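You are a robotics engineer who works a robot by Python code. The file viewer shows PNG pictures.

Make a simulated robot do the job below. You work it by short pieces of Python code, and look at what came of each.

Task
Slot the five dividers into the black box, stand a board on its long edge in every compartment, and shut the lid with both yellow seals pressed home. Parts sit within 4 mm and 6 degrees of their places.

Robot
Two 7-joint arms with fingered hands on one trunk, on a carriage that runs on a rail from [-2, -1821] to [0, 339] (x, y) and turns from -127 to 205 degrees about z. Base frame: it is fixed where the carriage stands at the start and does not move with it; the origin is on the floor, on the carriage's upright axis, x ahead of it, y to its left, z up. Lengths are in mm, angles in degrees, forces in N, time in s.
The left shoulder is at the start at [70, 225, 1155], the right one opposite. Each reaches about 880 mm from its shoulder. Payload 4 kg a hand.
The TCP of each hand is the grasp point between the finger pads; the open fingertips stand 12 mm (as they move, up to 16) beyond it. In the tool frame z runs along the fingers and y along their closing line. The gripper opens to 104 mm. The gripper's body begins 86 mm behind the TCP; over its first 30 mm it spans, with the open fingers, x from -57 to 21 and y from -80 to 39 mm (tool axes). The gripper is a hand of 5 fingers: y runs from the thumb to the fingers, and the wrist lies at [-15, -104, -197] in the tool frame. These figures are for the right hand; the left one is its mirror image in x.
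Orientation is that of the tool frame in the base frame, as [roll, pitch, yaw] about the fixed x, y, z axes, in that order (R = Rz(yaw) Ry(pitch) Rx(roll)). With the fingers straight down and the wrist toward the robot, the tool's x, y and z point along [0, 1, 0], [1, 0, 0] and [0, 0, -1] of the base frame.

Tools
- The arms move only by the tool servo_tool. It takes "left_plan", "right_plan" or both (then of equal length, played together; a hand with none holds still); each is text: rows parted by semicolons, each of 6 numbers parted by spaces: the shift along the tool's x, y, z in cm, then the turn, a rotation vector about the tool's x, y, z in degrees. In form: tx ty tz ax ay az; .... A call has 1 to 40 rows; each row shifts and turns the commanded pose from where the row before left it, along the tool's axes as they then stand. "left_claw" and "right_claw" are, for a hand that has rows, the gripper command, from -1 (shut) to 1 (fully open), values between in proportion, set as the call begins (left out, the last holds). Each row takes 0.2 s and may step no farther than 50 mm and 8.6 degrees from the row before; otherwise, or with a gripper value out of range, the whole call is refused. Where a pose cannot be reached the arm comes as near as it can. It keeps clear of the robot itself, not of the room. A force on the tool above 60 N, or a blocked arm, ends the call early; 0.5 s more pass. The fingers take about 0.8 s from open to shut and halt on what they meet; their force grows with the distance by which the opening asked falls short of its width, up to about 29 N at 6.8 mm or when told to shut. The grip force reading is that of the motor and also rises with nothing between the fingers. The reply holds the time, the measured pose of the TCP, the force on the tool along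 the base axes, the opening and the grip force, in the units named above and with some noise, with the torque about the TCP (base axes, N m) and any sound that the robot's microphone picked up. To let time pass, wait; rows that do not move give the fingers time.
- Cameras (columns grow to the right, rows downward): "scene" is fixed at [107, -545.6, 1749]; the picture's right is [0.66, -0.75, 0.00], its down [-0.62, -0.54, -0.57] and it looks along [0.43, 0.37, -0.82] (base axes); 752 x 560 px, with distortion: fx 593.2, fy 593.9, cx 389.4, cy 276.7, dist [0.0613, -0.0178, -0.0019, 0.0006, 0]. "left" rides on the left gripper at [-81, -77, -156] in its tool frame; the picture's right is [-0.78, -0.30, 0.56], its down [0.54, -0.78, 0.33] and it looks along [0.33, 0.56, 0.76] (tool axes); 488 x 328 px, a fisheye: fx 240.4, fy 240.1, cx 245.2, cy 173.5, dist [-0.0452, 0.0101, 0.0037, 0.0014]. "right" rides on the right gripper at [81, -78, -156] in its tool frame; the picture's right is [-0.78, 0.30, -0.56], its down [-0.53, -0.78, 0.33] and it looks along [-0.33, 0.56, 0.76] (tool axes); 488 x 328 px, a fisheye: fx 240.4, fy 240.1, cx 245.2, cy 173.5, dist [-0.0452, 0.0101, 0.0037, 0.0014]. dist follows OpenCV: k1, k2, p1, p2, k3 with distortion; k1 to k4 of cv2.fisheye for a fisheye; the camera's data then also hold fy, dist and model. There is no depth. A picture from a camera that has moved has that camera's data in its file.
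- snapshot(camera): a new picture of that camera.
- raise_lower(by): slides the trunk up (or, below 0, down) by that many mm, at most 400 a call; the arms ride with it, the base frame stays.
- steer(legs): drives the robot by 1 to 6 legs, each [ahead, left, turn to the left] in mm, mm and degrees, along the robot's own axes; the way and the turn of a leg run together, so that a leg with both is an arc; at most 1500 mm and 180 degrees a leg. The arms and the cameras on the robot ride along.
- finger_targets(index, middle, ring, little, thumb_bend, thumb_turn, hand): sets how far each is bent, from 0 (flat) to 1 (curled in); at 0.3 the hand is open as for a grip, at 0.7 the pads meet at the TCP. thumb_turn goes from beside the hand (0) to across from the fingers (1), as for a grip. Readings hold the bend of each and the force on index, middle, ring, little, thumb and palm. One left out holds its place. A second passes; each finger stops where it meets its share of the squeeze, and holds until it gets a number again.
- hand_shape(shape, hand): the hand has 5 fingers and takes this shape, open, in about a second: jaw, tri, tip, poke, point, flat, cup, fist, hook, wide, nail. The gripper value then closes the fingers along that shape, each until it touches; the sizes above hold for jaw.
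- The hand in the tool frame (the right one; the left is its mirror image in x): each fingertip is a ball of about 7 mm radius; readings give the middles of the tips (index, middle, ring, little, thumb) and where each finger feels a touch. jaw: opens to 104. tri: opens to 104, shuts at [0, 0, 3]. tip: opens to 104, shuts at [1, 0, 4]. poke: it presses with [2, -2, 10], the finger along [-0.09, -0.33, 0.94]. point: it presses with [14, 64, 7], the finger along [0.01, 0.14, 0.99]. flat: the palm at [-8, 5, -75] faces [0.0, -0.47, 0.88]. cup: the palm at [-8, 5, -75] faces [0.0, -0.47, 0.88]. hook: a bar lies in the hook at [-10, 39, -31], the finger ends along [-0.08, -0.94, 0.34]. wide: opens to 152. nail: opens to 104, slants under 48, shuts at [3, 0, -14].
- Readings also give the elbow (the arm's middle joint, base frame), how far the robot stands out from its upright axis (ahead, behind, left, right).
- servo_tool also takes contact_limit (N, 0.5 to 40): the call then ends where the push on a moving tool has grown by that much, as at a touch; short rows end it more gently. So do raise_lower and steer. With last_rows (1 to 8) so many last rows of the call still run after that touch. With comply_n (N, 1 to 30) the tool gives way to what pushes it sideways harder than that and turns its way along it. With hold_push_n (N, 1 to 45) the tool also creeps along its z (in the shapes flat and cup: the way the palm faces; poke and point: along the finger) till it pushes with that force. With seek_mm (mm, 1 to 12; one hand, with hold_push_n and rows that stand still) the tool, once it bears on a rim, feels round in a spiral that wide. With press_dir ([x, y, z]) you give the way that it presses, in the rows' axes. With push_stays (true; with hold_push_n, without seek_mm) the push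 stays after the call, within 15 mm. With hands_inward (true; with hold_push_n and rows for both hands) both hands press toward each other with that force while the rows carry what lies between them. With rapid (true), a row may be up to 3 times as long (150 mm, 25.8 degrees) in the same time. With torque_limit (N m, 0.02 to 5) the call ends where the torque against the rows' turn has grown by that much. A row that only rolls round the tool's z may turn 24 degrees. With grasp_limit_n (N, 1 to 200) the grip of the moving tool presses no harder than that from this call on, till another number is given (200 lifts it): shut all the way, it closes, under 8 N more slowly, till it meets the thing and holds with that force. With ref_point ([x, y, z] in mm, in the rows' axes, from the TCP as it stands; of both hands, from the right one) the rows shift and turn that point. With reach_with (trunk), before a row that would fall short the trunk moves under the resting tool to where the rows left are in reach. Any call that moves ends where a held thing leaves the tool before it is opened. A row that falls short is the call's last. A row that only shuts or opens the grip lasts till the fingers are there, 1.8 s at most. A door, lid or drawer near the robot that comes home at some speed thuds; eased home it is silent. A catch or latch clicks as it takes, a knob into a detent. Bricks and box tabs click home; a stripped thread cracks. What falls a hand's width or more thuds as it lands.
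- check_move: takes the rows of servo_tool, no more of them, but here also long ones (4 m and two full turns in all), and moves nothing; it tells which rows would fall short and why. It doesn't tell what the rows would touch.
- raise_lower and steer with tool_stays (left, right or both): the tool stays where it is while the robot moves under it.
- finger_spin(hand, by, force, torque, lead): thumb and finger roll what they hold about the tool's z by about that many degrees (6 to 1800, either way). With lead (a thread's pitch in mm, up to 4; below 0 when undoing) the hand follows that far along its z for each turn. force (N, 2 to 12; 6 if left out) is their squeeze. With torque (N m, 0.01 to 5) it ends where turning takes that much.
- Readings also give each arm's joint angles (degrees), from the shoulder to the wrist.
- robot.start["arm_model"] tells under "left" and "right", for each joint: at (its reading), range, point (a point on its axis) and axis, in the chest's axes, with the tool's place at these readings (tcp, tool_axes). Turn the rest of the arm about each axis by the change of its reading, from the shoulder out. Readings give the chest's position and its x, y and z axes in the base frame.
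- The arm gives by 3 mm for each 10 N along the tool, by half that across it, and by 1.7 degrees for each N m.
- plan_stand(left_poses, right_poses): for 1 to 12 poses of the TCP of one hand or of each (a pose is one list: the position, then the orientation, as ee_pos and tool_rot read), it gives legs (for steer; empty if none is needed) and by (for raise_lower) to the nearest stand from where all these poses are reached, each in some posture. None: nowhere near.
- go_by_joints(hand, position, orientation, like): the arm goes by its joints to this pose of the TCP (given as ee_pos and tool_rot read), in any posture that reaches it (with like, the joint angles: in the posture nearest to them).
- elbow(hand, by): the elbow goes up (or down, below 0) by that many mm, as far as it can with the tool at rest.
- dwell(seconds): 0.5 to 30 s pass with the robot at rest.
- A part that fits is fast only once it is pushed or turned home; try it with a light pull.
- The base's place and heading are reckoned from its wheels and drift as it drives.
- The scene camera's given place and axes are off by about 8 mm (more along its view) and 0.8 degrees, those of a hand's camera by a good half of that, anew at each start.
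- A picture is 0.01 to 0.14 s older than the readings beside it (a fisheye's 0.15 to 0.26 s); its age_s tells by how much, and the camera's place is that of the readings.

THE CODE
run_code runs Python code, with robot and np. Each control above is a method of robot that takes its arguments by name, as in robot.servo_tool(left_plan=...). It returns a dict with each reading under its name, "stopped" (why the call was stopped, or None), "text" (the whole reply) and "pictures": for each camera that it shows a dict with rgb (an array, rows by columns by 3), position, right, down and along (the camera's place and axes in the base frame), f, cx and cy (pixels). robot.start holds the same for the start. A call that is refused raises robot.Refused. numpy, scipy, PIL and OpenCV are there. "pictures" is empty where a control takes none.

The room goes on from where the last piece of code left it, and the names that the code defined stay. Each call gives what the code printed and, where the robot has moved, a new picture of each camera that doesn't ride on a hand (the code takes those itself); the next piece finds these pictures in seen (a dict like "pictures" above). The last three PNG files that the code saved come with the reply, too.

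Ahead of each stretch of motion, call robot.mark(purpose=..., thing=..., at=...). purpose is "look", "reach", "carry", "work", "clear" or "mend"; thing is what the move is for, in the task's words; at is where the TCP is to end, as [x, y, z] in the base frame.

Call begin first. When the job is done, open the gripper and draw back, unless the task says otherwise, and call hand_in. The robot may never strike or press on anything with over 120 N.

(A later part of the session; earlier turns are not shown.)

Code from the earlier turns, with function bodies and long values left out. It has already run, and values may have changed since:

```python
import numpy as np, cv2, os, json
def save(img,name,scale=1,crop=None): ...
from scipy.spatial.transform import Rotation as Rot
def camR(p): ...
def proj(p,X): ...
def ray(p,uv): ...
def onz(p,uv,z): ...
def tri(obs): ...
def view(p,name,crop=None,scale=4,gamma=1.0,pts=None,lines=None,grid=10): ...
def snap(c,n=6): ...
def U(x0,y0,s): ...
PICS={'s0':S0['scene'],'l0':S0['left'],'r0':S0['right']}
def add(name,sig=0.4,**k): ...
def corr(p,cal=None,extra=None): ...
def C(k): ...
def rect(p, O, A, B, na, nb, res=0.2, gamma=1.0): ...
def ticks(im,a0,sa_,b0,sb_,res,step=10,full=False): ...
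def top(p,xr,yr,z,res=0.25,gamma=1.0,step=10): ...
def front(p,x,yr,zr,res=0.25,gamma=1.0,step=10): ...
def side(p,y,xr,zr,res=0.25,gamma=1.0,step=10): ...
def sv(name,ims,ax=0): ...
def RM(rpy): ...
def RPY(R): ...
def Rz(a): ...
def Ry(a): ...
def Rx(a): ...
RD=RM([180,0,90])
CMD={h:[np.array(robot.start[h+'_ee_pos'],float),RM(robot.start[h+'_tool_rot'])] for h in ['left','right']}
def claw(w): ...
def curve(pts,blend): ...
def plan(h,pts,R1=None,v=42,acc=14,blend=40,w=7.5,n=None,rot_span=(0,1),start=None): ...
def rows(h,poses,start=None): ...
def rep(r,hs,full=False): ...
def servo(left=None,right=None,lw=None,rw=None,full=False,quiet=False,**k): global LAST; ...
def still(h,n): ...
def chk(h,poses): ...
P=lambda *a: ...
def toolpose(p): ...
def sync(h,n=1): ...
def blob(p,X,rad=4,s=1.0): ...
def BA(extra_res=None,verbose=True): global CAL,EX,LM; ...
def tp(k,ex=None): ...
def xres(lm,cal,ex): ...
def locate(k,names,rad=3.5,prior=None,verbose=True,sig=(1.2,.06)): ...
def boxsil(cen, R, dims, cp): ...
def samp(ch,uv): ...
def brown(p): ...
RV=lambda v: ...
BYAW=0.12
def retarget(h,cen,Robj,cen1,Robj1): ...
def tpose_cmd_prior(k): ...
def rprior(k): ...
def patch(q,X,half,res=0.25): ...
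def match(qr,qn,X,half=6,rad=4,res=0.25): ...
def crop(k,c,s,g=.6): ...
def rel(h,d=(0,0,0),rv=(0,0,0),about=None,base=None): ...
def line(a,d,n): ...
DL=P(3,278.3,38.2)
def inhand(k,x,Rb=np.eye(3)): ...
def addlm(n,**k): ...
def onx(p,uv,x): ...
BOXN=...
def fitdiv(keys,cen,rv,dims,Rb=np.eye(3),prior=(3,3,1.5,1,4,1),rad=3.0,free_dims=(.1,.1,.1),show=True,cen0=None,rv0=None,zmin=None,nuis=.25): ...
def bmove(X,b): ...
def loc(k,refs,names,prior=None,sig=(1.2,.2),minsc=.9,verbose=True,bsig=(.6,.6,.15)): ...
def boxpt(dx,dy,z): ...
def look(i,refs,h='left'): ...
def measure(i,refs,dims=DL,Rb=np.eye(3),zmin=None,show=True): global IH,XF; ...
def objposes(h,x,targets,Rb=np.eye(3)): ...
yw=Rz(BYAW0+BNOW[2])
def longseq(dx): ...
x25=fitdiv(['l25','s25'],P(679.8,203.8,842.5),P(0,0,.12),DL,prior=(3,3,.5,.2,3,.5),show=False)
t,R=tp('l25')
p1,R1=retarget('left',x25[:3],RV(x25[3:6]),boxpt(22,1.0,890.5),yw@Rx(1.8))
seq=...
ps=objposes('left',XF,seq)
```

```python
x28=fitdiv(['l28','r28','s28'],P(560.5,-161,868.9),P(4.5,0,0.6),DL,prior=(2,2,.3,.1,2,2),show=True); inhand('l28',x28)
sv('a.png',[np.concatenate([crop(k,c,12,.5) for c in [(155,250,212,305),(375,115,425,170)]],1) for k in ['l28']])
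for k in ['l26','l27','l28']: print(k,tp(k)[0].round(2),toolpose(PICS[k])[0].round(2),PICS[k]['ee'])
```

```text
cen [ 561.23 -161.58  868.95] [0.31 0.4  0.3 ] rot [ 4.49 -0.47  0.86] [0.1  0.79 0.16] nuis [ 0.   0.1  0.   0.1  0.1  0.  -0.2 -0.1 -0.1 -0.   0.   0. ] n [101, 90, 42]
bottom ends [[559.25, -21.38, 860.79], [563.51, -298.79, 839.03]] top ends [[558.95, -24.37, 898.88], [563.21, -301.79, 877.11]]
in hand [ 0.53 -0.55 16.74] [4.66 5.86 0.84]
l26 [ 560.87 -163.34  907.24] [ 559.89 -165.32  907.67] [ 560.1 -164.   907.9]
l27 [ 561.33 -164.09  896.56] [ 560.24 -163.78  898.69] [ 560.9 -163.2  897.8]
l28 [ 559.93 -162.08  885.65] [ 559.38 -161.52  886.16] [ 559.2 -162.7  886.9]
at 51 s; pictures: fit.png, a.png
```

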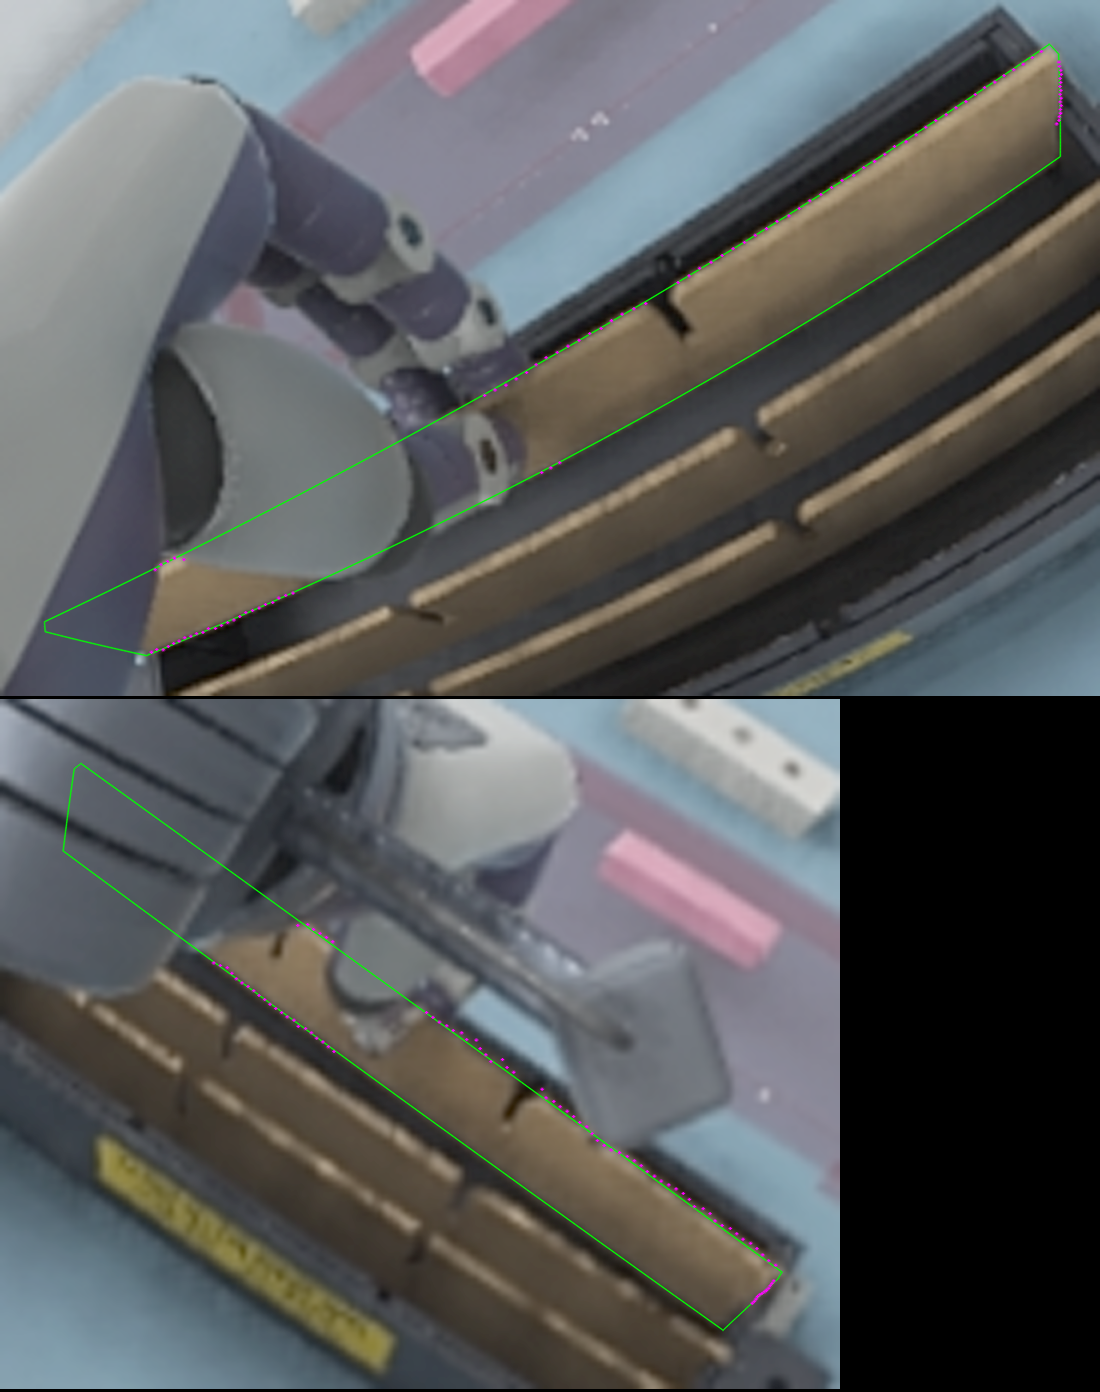

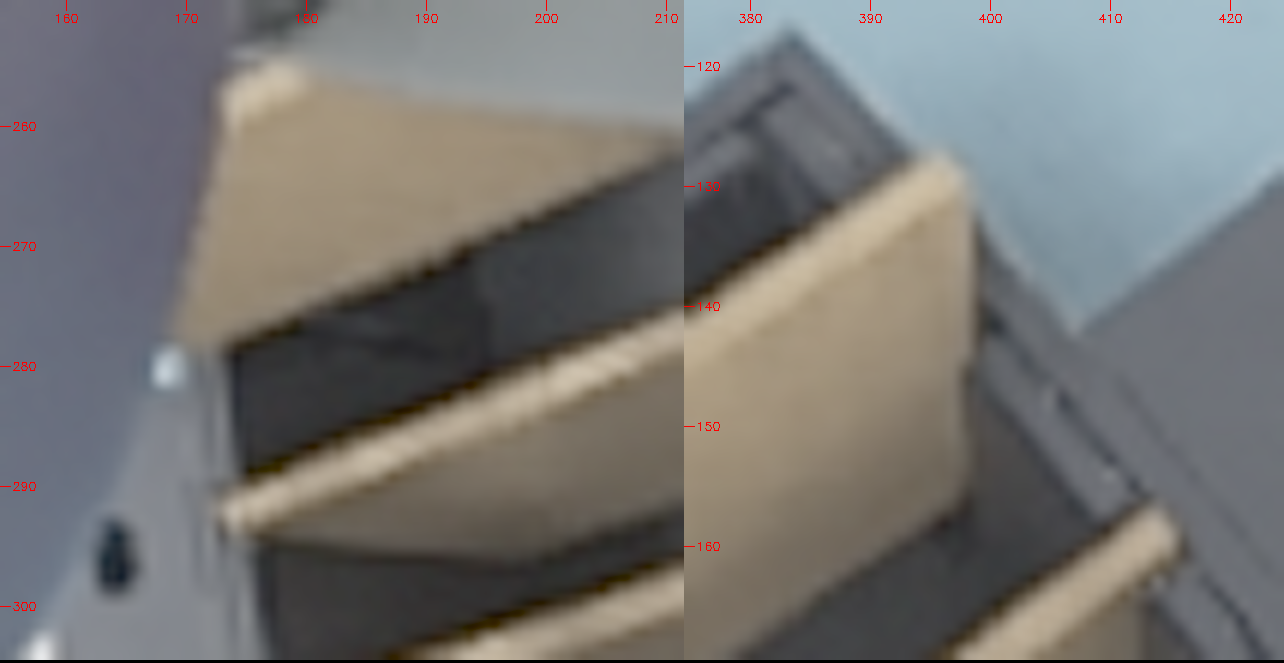

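```python
a=rel('left',(0.5,-0.6,3)); b=rel('left',(1.2,-1.7,5))
r=servo(left=[a,b,b,b])
PICS['l29']=snap('left'); PICS['s29']=snap('scene'); PICS['r29']=snap('right'); loc('l29',['l28','l26'],BOXN); loc('r29',['r0'],BOXN,verbose=False)
t,R=tp('l29'); c0=t+R@P(0.4,-.55,16.7); print(c0)
x29=fitdiv(['l29','r29','s29'],c0,P(2.0,0,0.1),DL,prior=(1,1,.4,1.5,2,.3),show=False); inhand('l29',x29)
sv('a.png',[np.concatenate([crop(k,c,12,.5) for c in [(155,250,212,305),(375,115,425,170)]],1) for k in ['l29']])
sv('b.png',[top(C(k),(520,600),yr,861,0.12,0.5) for k,yr in [('l29',(-55,0)),('l29',(-325,-275))]],1)
```

```text
t 52.0 stopped None []
left pos [ 560.8 -164.7  891.2] rot [173.6, 0.1, 89.8] d [-0.3 -0.9  0.5] [ 0.01 -0.07  0.04] F [0.0, 1.0, 0.2] T [-0.01, 0.0, 0.0] w 0.0 gf 15.7
   ff [6.9, 7.0, 0.0, 0.1, 13.6, 0.0] tips [[-7.9, 7.2, 4.5], [8.7, 7.1, 4.1], [25.4, -5.4, -65.2], [37.0, -5.1, -69.9], [-0.7, -5.7, 3.1]] q [78.5, -6.0, -90.5, 80.8, 35.4, -86.8, 88.4]
   extra {'left_mean force': [0.21, 0.04, 0.35], 'left_touch': [[-7.9, 1.9, 4.8], [9.2, 2.2, 3.5], None, None, [0.7, -0.8, 2.2]], 'right_mean force': [-0.09, -0.32, 0.32], "left joints allow a turn about the tool's z of": [140.0, -40.0]}
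l29 [ 0.88 -0.1  -1.15  0.01 -0.11  0.04] [0.26 0.29 0.24] box [ 0.11 -0.81 -0.03] [0.19 0.14 0.05] n 19 {'kFL': [-1.1, 1.5], 'blkFL': [0.4, -0.2], 'kNRe': [-0.4, 0.0]}
  true tcp [ 561.45 -163.36  889.96] vs cmd [ 0.32  0.42 -0.7 ] [-0.02  0.01 -0.06]
[ 562.74198926 -163.00679726  873.29684389]
cen [ 562.73 -163.17  873.36] [0.29 0.38 0.35] rot [1.29 0.11 0.1 ] [0.31 0.56 0.17] nuis [-0.1  0.1  0.1  0.1  0.2  0.1 -0.2 -0.1  0.   0.1 -0.2 -0. ] n [159, 149, 65]
bottom ends [[562.44, -23.63, 857.4], [562.94, -301.86, 851.12]] top ends [[562.51, -24.49, 895.59], [563.01, -302.72, 889.31]]
in hand [ 0.23 -0.56 16.64] [1.45 6.43 0.32]
at 52 s; pictures: scene, a.png, b.png
```

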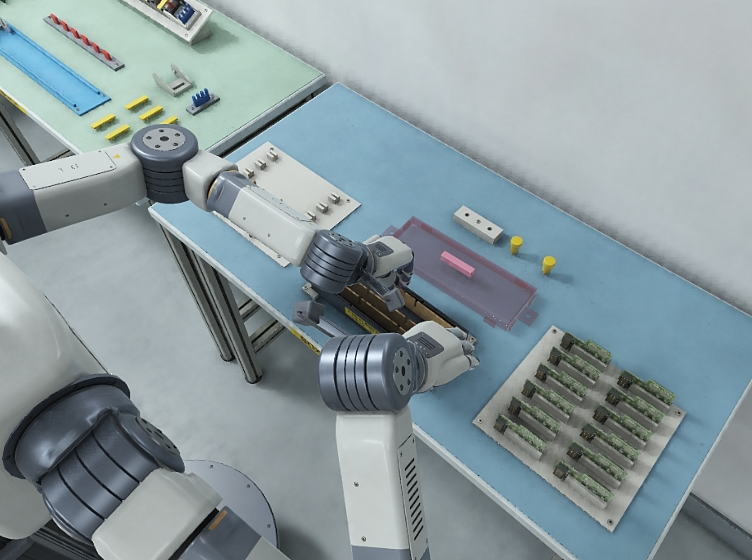

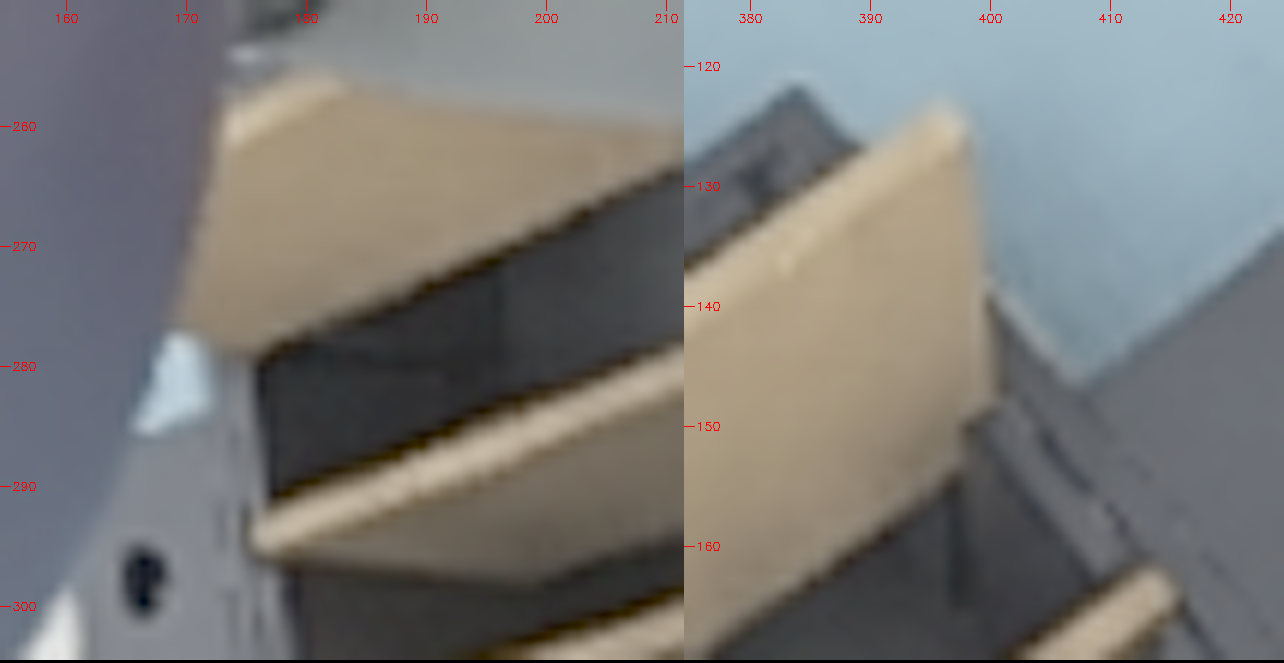

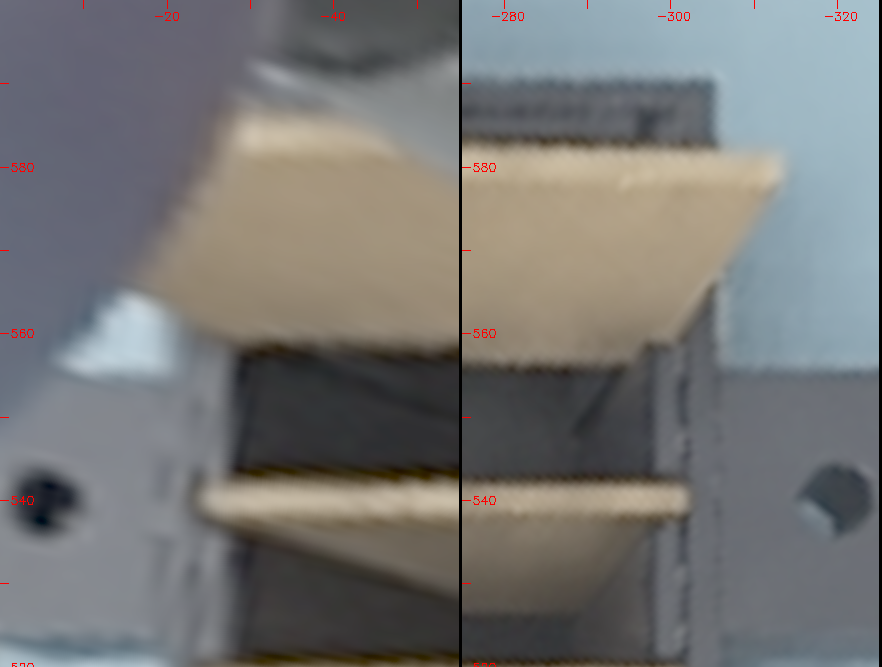

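```python
a=rel('left',(-0.2,0,-3),(-0.3,0,0)); b=rel('left',(-0.3,0.1,-5),(-0.5,0,0),base=a); c=rel('left',(0,0.2,-5.5),(-0.3,0,0),base=b)
r=servo(left=[a,b,c]+line(c,(0,0,-10),2),contact_limit=5)
PICS['l30']=snap('left',3); loc('l30',['l29','l28'],BOXN)
sv('a.png',[crop('l30',(150,100,440,310),4,.55),front(C('l30'),560.6,(-320,0),(820,900),0.25,0.6)])
```

```text
t 53.4 stopped None []
left pos [ 559.5 -162.7  868.5] rot [173.5, 1.4, 90.0] d [-1.1  0.8  1.3] [-0.19 -0.17  0.24] F [-1.3, 3.7, 0.8] T [-0.04, 0.01, -0.01] w 0.0 gf 15.2
   ff [7.4, 6.4, 0.0, 0.0, 14.0, 0.0] tips [[-7.9, 7.2, 4.5], [8.7, 7.1, 4.1], [25.4, -5.4, -65.2], [37.0, -5.1, -69.9], [1.0, -6.3, 3.0]] q [76.6, -5.2, -92.5, 80.9, 33.4, -84.3, 90.9]
   extra {'left_touch': [[-8.2, 2.5, 4.4], [8.6, 1.7, 2.9], None, None, [1.2, -1.6, 3.2]], "left joints allow a turn about the tool's z of": [140.0, -40.0]}
l30 [ 2.    0.01  1.67 -0.06 -0.08  0.14] [0.23 0.29 0.26] box [ 0.13 -0.93 -0.06] [0.2  0.12 0.07] n 18 {'earR': [0.3, -0.7]}
  true tcp [ 560.96 -162.01  870.68] vs cmd [0.33 1.46 3.53] [-0.17 -0.25  0.21]
at 53 s; pictures: scene, a.png
```

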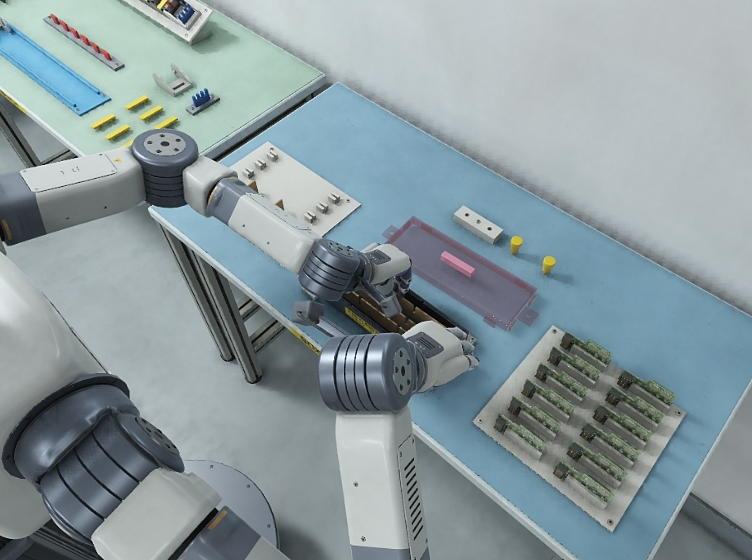

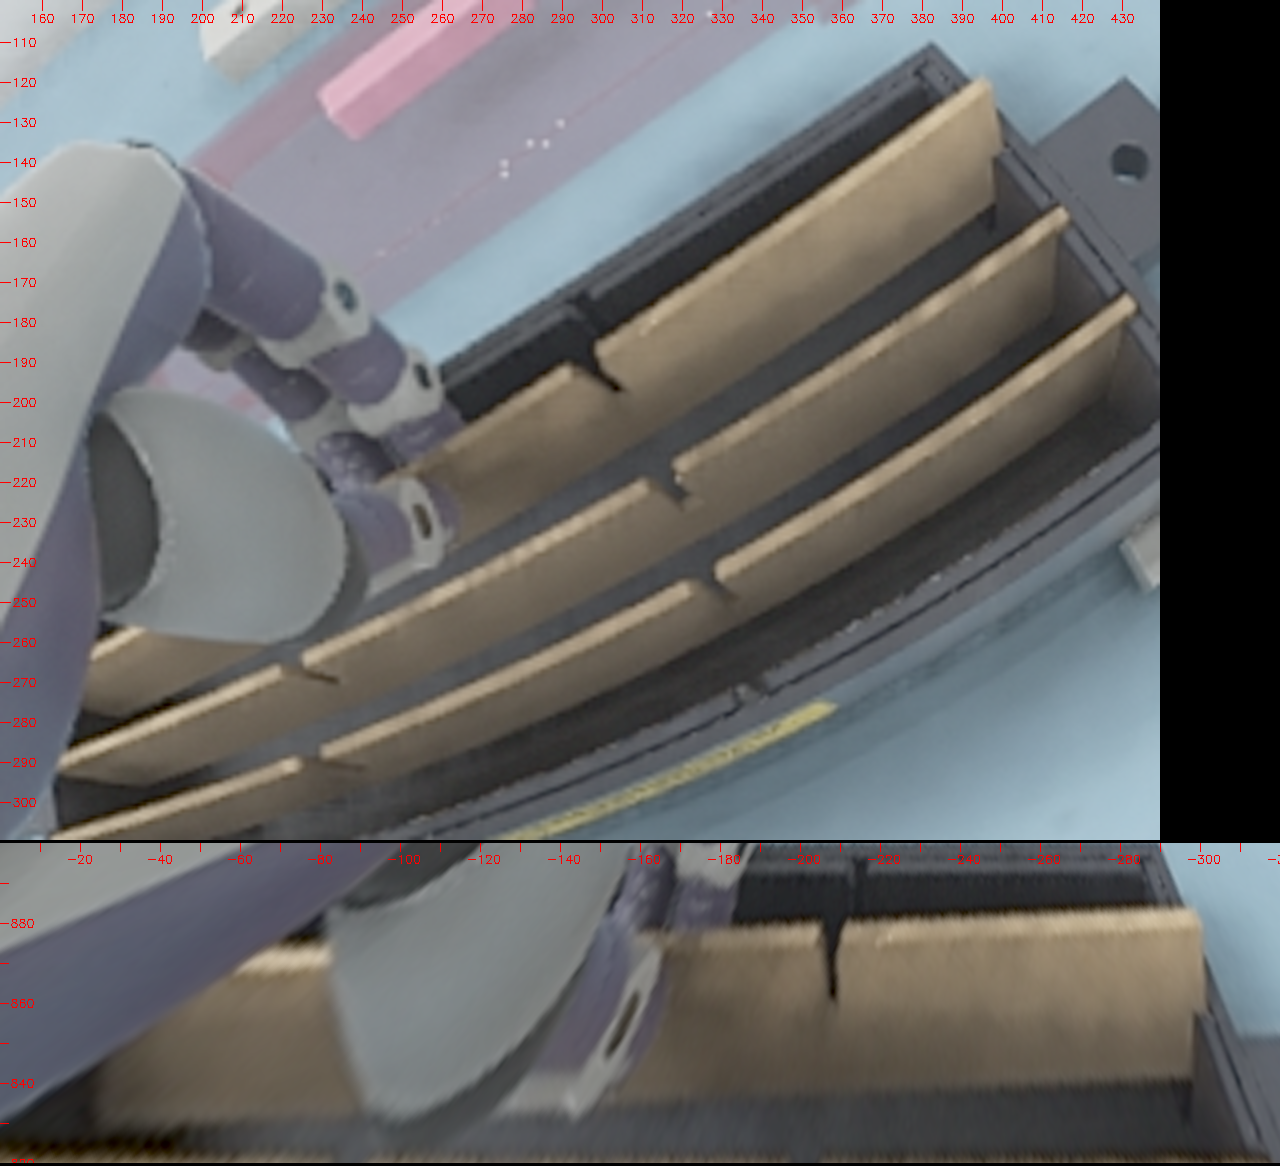

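```python
a=rel('left',(0.2,1.2,0),(1.0,0,0)); b=rel('left',(0,0.2,-1.5),(1.0,0,0),base=a)
r=servo(left=[a,b,b])
PICS['l31']=snap('left',3); loc('l31',['l30','l29'],BOXN)
sv('a.png',[front(C('l31'),560.6,(-320,0),(820,900),0.25,0.6)])
```

```text
t 54.2 stopped None []
left pos [ 561.7 -163.7  866.6] rot [173.7, -0.6, 89.9] d [ 0.9 -1.6  0.9] [-0.19  0.02  0.14] F [-0.9, 0.3, 0.1] T [-0.01, -0.02, -0.01] w 0.0 gf 14.6
   ff [7.2, 6.5, 0.0, 0.0, 13.7, 0.0] tips [[-7.9, 7.2, 4.5], [8.7, 7.1, 4.1], [25.4, -5.4, -65.2], [37.0, -5.1, -69.9], [-0.5, -6.0, 2.7]] q [76.8, -6.4, -93.0, 79.4, 33.9, -85.2, 89.6]
   extra {'left_touch': [[-8.4, 1.9, 4.1], [8.4, 1.3, 3.3], None, None, [0.3, -0.6, 2.7]], "left joints allow a turn about the tool's z of": [140.0, -40.0]}
l31 [ 0.19  0.25  0.04 -0.21 -0.23  0.13] [0.21 0.27 0.24] box [ 0.09 -0.85 -0.14] [0.21 0.12 0.07] n 18 {}
  true tcp [ 560.68 -163.18  865.37] vs cmd [-0.15 -1.1  -0.28] [-0.47 -0.17  0.17]
at 54 s; pictures: scene, a.png
```

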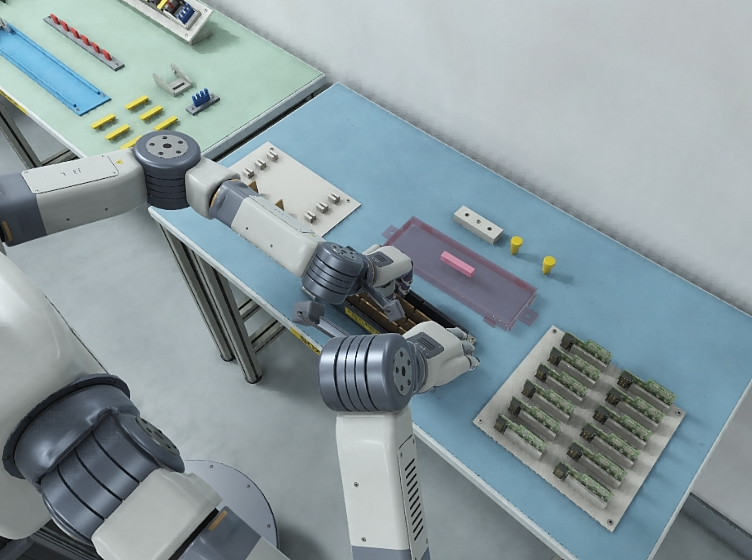

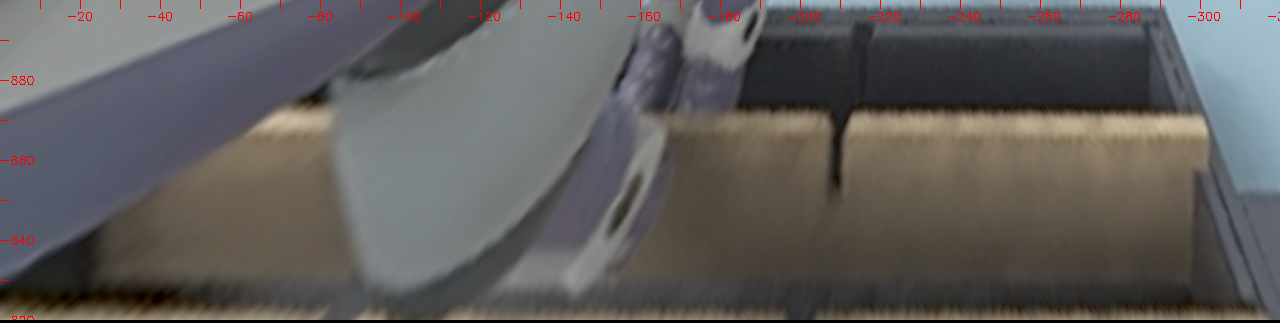

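```python
robot.mark(purpose='clear',thing='third long divider',at=[562,-163,895])
r=servo(left=still('left',1),lw=7.5)
PICS['l32']=snap('left',3); loc('l32',['l31','l29'],BOXN)
sv('a.png',[front(C('l32'),560.6,(-320,0),(820,900),0.25,0.6)])
DS=P(3,92.3,38.2); RS=Rz(-90)
xs2=fitdiv(['l1','l3','s25','l0'],P(541.6,163.4,842.5),P(0,0,.12),DS,Rb=RS,prior=(3,3,.5,2,.3,1),free_dims=(.1,1,.1))
xs1=fitdiv(['l1','l3','s25'],P(541.6,243.6,842.5),P(0,0,.12),DS,Rb=RS,prior=(3,3,.5,2,.3,1),free_dims=(.1,1,.1),show=False)
print(xs2[6:9],xs1[6:9])
sv('b.png',[top(C(k),(480,600),(-235,-95),861,0.17,0.5) for k in ['l26','l15']],1)
```

```text
t 55.6 stopped None []
left pos [ 561.9 -163.4  866.8] rot [173.7, -0.6, 89.8] d [ 1.1 -1.3  1.1] [-0.19  0.02  0.04] F [0.3, -0.3, 0.3] T [0.0, 0.01, 0.04] w 5.9 gf 0.0
   ff [0.0, 0.0, 0.1, 0.0, 0.1, 0.0] tips [[-8.3, 11.1, 2.8], [8.6, 10.5, 4.0], [24.5, -5.7, -57.7], [36.2, -8.0, -64.6], [-0.1, -12.2, 3.0]] q [76.8, -6.4, -92.9, 79.4, 33.9, -85.2, 89.6]
   extra {'left_mean force': [0.14, -0.12, -0.1], 'right_mean force': [-0.08, 0.04, -0.08], "left joints allow a turn about the tool's z of": [140.0, -40.0]}
l32 [ 0.61  0.02 -0.57  0.09 -0.19  0.06] [0.2  0.25 0.23] box [ 0.17 -0.77 -0.17] [0.18 0.11 0.05] n 19 {'boxFL': [0.9, 0.3]}
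  true tcp [ 561.25 -162.57  865.46] vs cmd [ 0.42 -0.5  -0.2 ] [-0.16 -0.14  0.15]
cen [541.02 163.69 842.62] [0.3  0.41 0.45] rot [-0.04  0.01  0.17] [1.22 0.29 0.25] nuis [-0.1  0.1 -0.1 -0.   0.1 -0.1 -0.   0.   0.  -0.1 -0.   0.  -0.1 -0.1  0.2 -0. ] n [58, 35, 66, 38]
bottom ends [[587.22, 163.82, 823.51], [494.8, 163.54, 823.53]] top ends [[587.23, 163.84, 861.71], [494.81, 163.57, 861.73]]
cen [541.51 243.94 842.57] [0.43 0.7  0.49] rot [0.76 0.03 0.28] [1.67 0.29 0.5 ] nuis [-0.2  0.1  0.1 -0.   0.2 -0.1 -0.1  0.  -0.  -0.2 -0.  -0. ] n [33, 28, 70]
bottom ends [[587.7, 244.42, 823.45], [495.31, 243.97, 823.49]] top ends [[587.72, 243.91, 861.65], [495.33, 243.46, 861.69]]
[ 3.00735602 92.41563513 38.20242962] [ 2.99861307 92.38414346 38.20146722]
at 56 s; pictures: scene, a.png, fit.png, b.png
```

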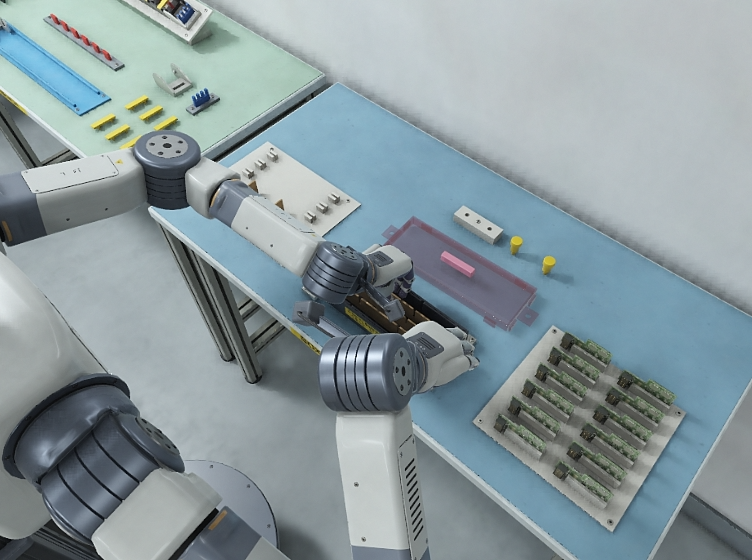

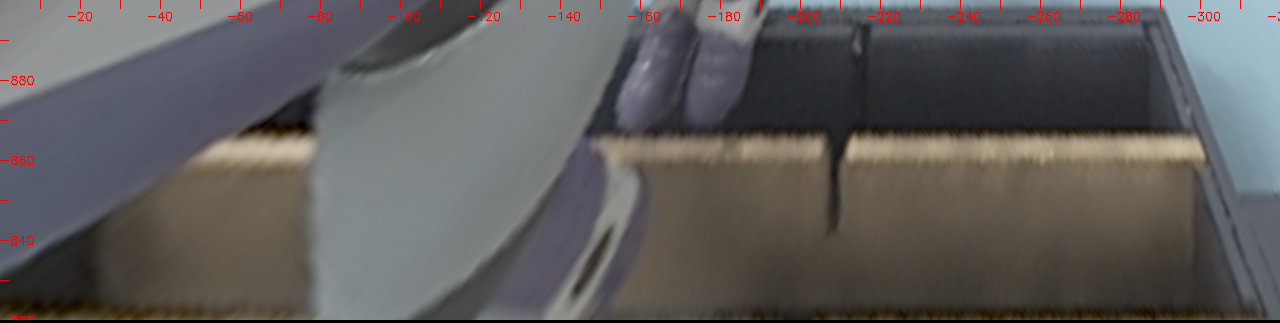

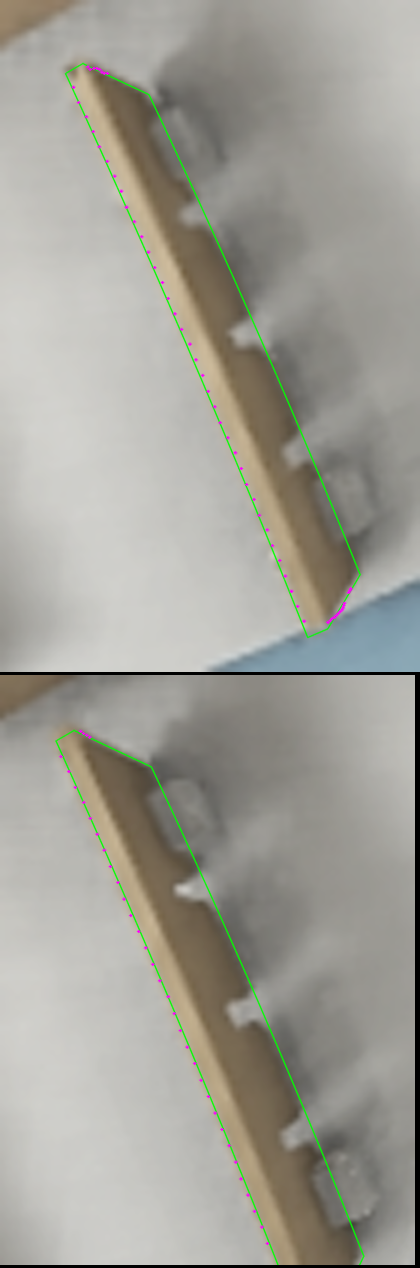

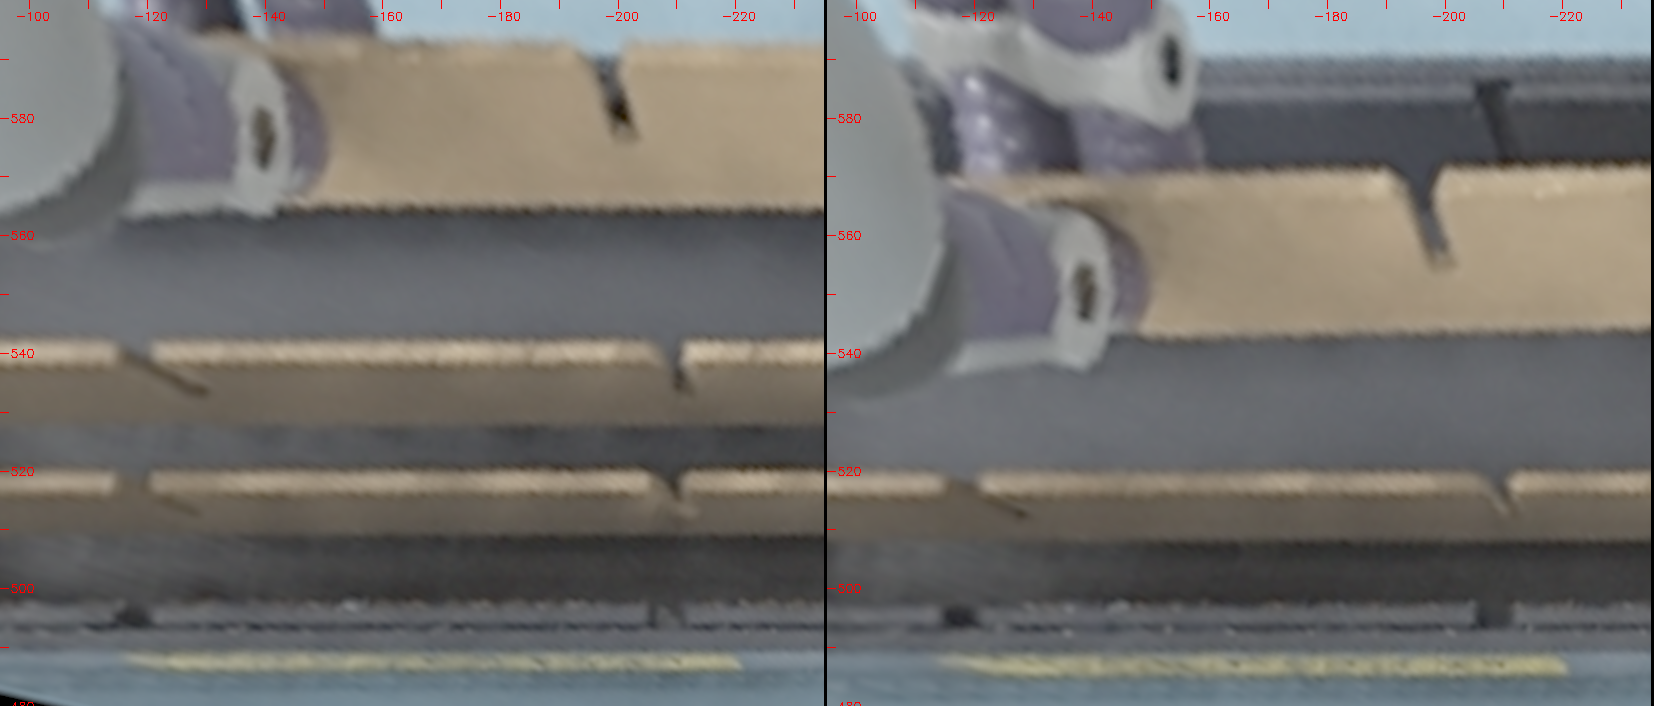

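```python
robot.mark(purpose='reach',thing='first short divider',at=[541,164,859])
t,R=tp('l32'); CMD['left']=[t,R]
RQ=Rz(BYAW-90)@Ry(-5.3)@RD
ps=plan('left',[P(t[0],t[1],905),P(541.1,163.7,905),P(541.1,163.7,882)],RQ,v=40,acc=11,blend=[22,16],rot_span=(.07,.95),w=8.2)
print(len(ps)); chk('left',ps)
r=servo(left=ps)
r=servo(left=plan('left',[P(541.1,163.7,859)],RQ,acc=6),lw=18)
if max(r['left_finger forces'])<2:
    r=servo(left=still('left',2),lw=0,grasp_limit_n=15)
PICS['l33']=snap('left'); PICS['s33']=snap('scene'); PICS['r33']=snap('right')
view(PICS['l33'],'a.png',None,3,0.9)
```

```text
17
every row is in reach
left fingertips at the last pose, as now bent (base frame): [[532.0, 152.0, 880.0], [550.0, 152.0, 880.0], [566.0, 174.0, 941.0], [578.0, 177.0, 947.0], [541.0, 175.0, 879.0]]
t 59.3 stopped None []
left pos [541.1 163.1 883.5] rot [174.9, 0.1, -0.1] d [ 0.  -0.6  1.5] [ 0.2   0.1  -0.22] F [-0.1, -0.3, -1.4] T [-0.02, 0.01, 0.01] w 6.2 gf 0.1
   ff [0.0, 0.1, 0.1, 0.0, 0.0, 0.0] tips [[-8.3, 11.1, 2.8], [8.6, 10.5, 4.0], [24.8, -6.5, -55.1], [35.4, -8.2, -61.7], [-0.1, -12.2, 3.0]] q [75.0, 49.7, -82.9, 89.3, 116.9, -61.3, -61.8]
   extra {"left joints allow a turn about the tool's z of": [130.0, -200.0]}
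t 60.4 stopped None []
left pos [542.  162.2 860.4] rot [174.9, 0.1, 0.0] d [ 0.9 -1.5  1.4] [ 0.2   0.1  -0.12] F [0.6, 0.6, -1.0] T [0.02, 0.02, -0.01] w 14.7 gf 0.1
   ff [0.0, 0.1, 0.0, 0.0, 0.0, 0.1] tips [[-10.0, 16.7, 4.3], [9.4, 15.5, 3.7], [24.8, -6.5, -55.1], [35.4, -8.2, -61.7], [1.2, -16.5, 2.9]] q [74.8, 49.4, -85.6, 88.4, 117.8, -58.9, -63.8]
   extra {"left joints allow a turn about the tool's z of": [130.0, -200.0]}
t 61.8 stopped None []
left pos [541.9 162.4 860.5] rot [174.9, 0.1, 0.0] d [ 0.8 -1.3  1.5] [ 0.2   0.1  -0.12] F [0.4, 0.5, 0.1] T [-0.01, 0.0, 0.03] w 0.0 gf 15.1
   ff [7.6, 6.5, 0.0, 0.1, 14.3, 0.1] tips [[-8.9, 6.0, 5.5], [8.4, 7.4, 2.6], [25.0, -7.5, -58.7], [35.0, -8.8, -63.8], [1.3, -6.1, 2.6]] q [74.8, 49.4, -85.7, 88.4, 117.7, -58.9, -63.8]
   extra {'left_mean force': [-0.06, -0.09, 0.11], 'left_touch': [[-9.4, 1.5, 4.1], [8.6, 2.6, 2.8], None, None, [-0.4, -0.6, 4.5]], 'right_mean force': [0.19, -0.06, -0.16], "left joints allow a turn about the tool's z of": [130.0, -200.0]}
at 62 s; pictures: scene, a.png
```

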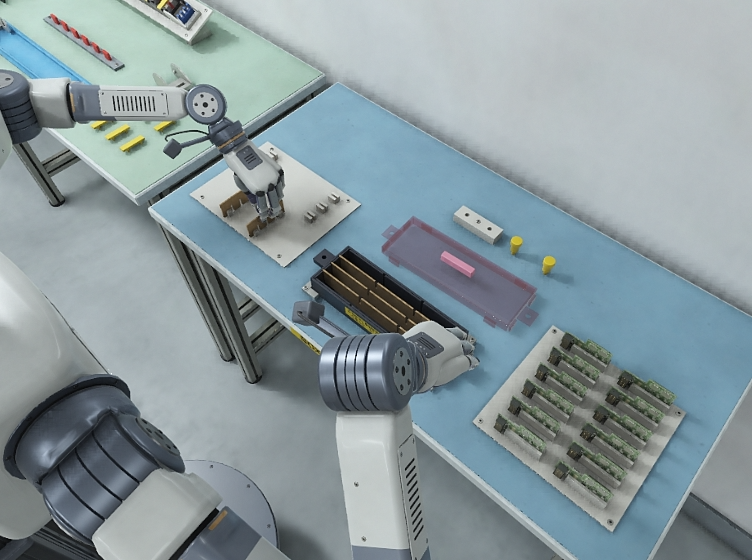

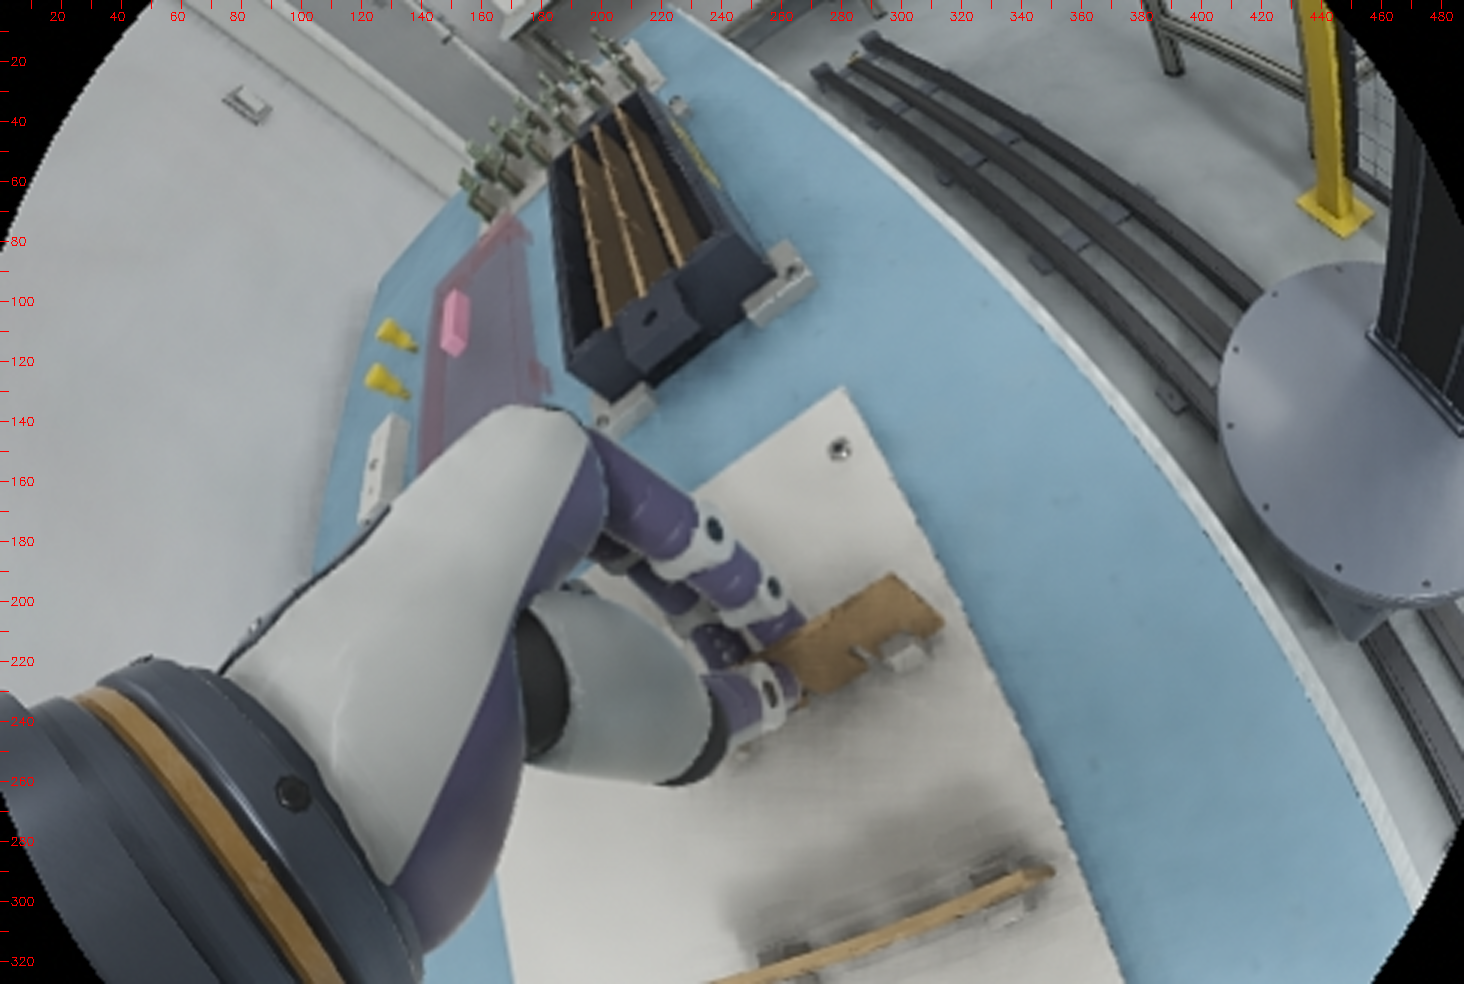

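```python
loc('l33',['l1','l3','l0','l4'],['dNR','dcNR','kNL','earL','kFL','boxNL','boxFL','kNR'],sig=(1.5,.1),minsc=.8)
loc('r33',['r0'],BOXN,verbose=False)
DS=P(3,92.4,38.2)
x33=fitdiv(['l33','s33','r33'],P(541.1,163.7,842.6),P(0,0,.12),DS,Rb=RS,prior=(1,2,.4,4,.3,2)); IH=inhand('l33',x33,RS)
robot.mark(purpose='carry',thing='first short divider',at=[540,-208,873])
t,R=tp('l33'); CMD['left']=[t,R]
p1,R1=retarget('left',x33[:3],RV(x33[3:6]),boxpt(0.8,-45.5,889),yw@Ry(-4))
ps=plan('left',[P(t[0],t[1],918),P(p1[0],p1[1],918),p1],R1,v=38,acc=9,blend=[22,10],rot_span=(.1,.9))
chk('left',ps)
```

```text
l33 [-1.75  0.02  0.91 -0.   -0.   -0.01] [0.48 0.75 0.83] box [-0.1  -0.75  0.03] [0.45 0.5  0.14] n 3 {'dcNR': [1.2, 0.2]}
  true tcp [540.59 164.69 859.88] vs cmd [-0.51  0.99  0.88] [ 0.11  0.01 -0.25]
cen [541.45 163.87 842.44] [0.3  0.67 0.37] rot [-0.29 -0.01 -1.21] [1.26 0.28 0.86] nuis [-0.  -0.   0.   0.  -0.   0.   0.1  0.   0.   0.   0.   0. ] n [40, 19, 0]
bottom ends [[587.64, 162.8, 823.35], [495.27, 164.74, 823.33]] top ends [[587.64, 163.0, 861.55], [495.26, 164.94, 861.53]]
in hand [ 0.87 -0.76 17.44] [ 3.81  3.85 88.86]
every row is in reach
left fingertips at the last pose, as now bent (base frame): [[531.0, -215.0, 902.0], [548.0, -216.0, 905.0], [561.0, -196.0, 967.0], [571.0, -194.0, 973.0], [540.0, -203.0, 903.0]]
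at 62 s; pictures: scene, fit.png
```

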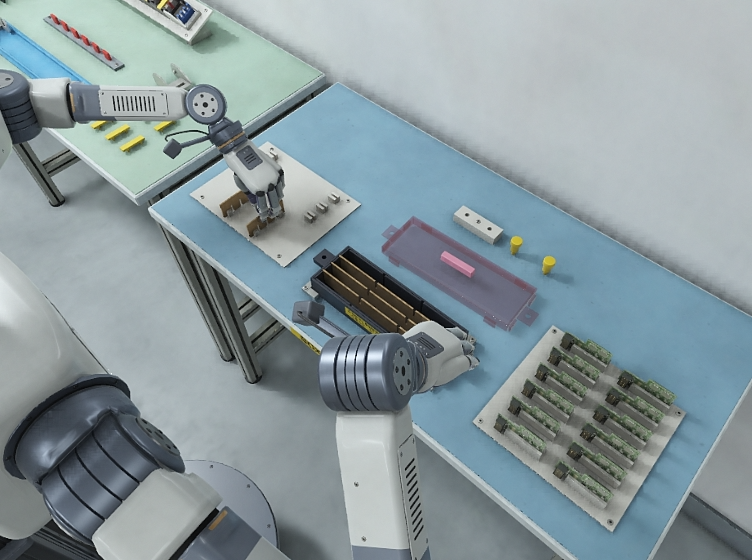

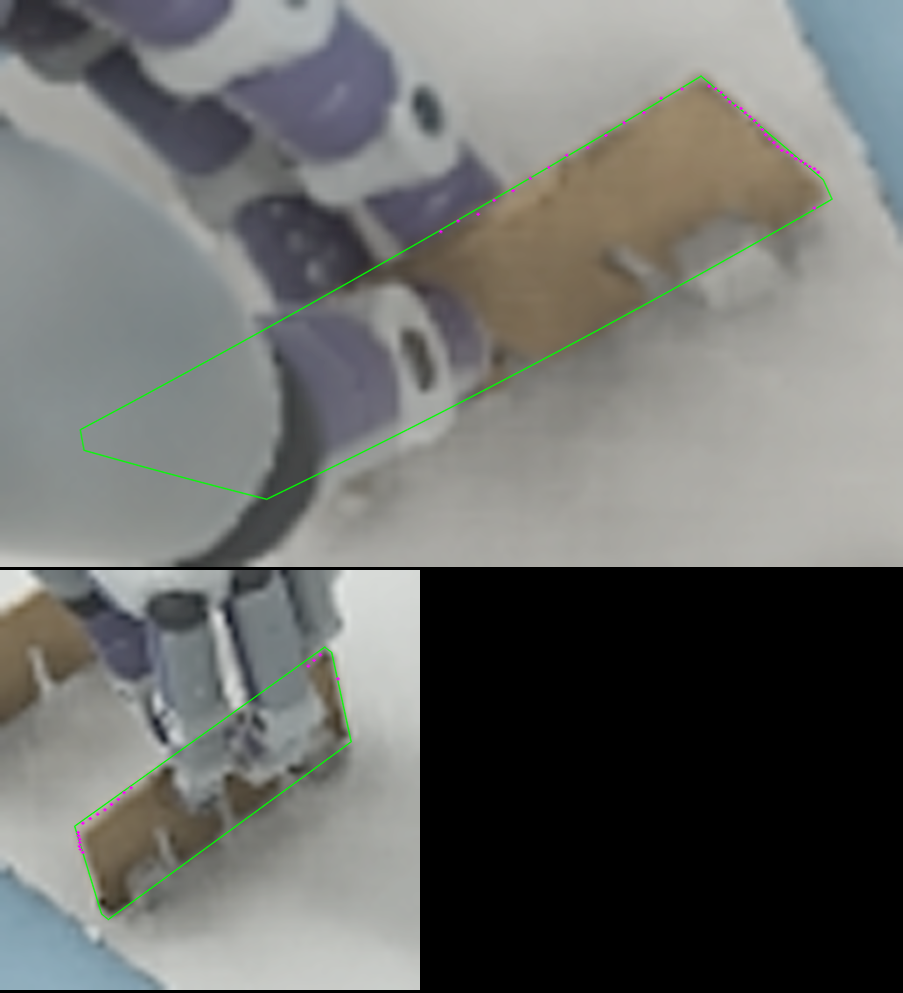

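```python
servo(left=ps+[ps[-1]]*2)
PICS['l34']=snap('left'); PICS['s34']=snap('scene'); PICS['r34']=snap('right')
loc('l34',['l26','l4','l15','l0'],BOXN,minsc=.85,bsig=(.2,.2,.05)); loc('r34',['r0'],BOXN)
t,R=tp('l34'); c0=t+R@IH[0]; rv0=np.degrees(Rot.from_matrix(R@IH[1]@RS.T).as_rotvec()); print(c0,rv0)
view(PICS['l34'],'a.png',(130,20,420,300),5,0.6)
view(PICS['r34'],'b.png',(60,40,230,200),8,0.6)
```

```text
t 65.5 stopped None []
left pos [ 540.4 -207.8  906.8] rot [175.0, -3.7, 1.1] d [ 1.6 -0.1  0.5] [-0.04  0.28 -0.07] F [0.7, 0.1, -0.8] T [-0.02, -0.02, -0.02] w 0.0 gf 14.8
   ff [8.4, 6.7, 0.0, 0.1, 15.0, 0.0] tips [[-8.9, 6.0, 5.5], [8.9, 7.8, 3.4], [24.9, -3.9, -64.7], [37.0, -6.4, -71.4], [1.3, -6.1, 2.6]] q [84.5, -0.1, -92.8, 68.8, 100.6, -45.2, -27.7]
   extra {'left_mean force': [0.03, 0.41, -0.13], 'left_touch': [[-8.0, 1.0, 4.0], [9.1, 2.1, 3.5], None, None, [-0.3, -1.4, 4.0]], 'right_mean force': [-0.15, 0.04, 0.51], "left joints allow a turn about the tool's z of": [40.0, -110.0]}
l34 [ 0.36 -0.71  0.69 -0.13  0.23  0.01] [0.49 0.55 0.61] box [ 0.1  -0.96 -0.03] [0.16 0.16 0.04] n 8 {'hdR': [0.0, -0.4], 'labL': [-0.0, 0.9]}
  true tcp [ 540.45 -207.37  906.6 ] vs cmd [1.62 0.37 0.26] [-0.28  0.41  0.01]
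r34 [-0.14  0.16  0.39 -0.04 -0.1   0.  ] [0.43 0.65 0.45] box [ 0.04 -1.01 -0.04] [0.2  0.2  0.06] n 24 {'bcNL': [-0.2, 0.4], 'kFL': [-0.5, 0.3]}
  true tcp [ 382.46 -353.29 1058.87] vs cmd [-0.14  0.01  1.17] [ 0.04 -0.01 -0.04]
[ 542.42206345 -208.16700224  889.24978033] [-0.2733149  -3.59143822  0.11063766]
at 66 s; pictures: scene, a.png, b.png
```

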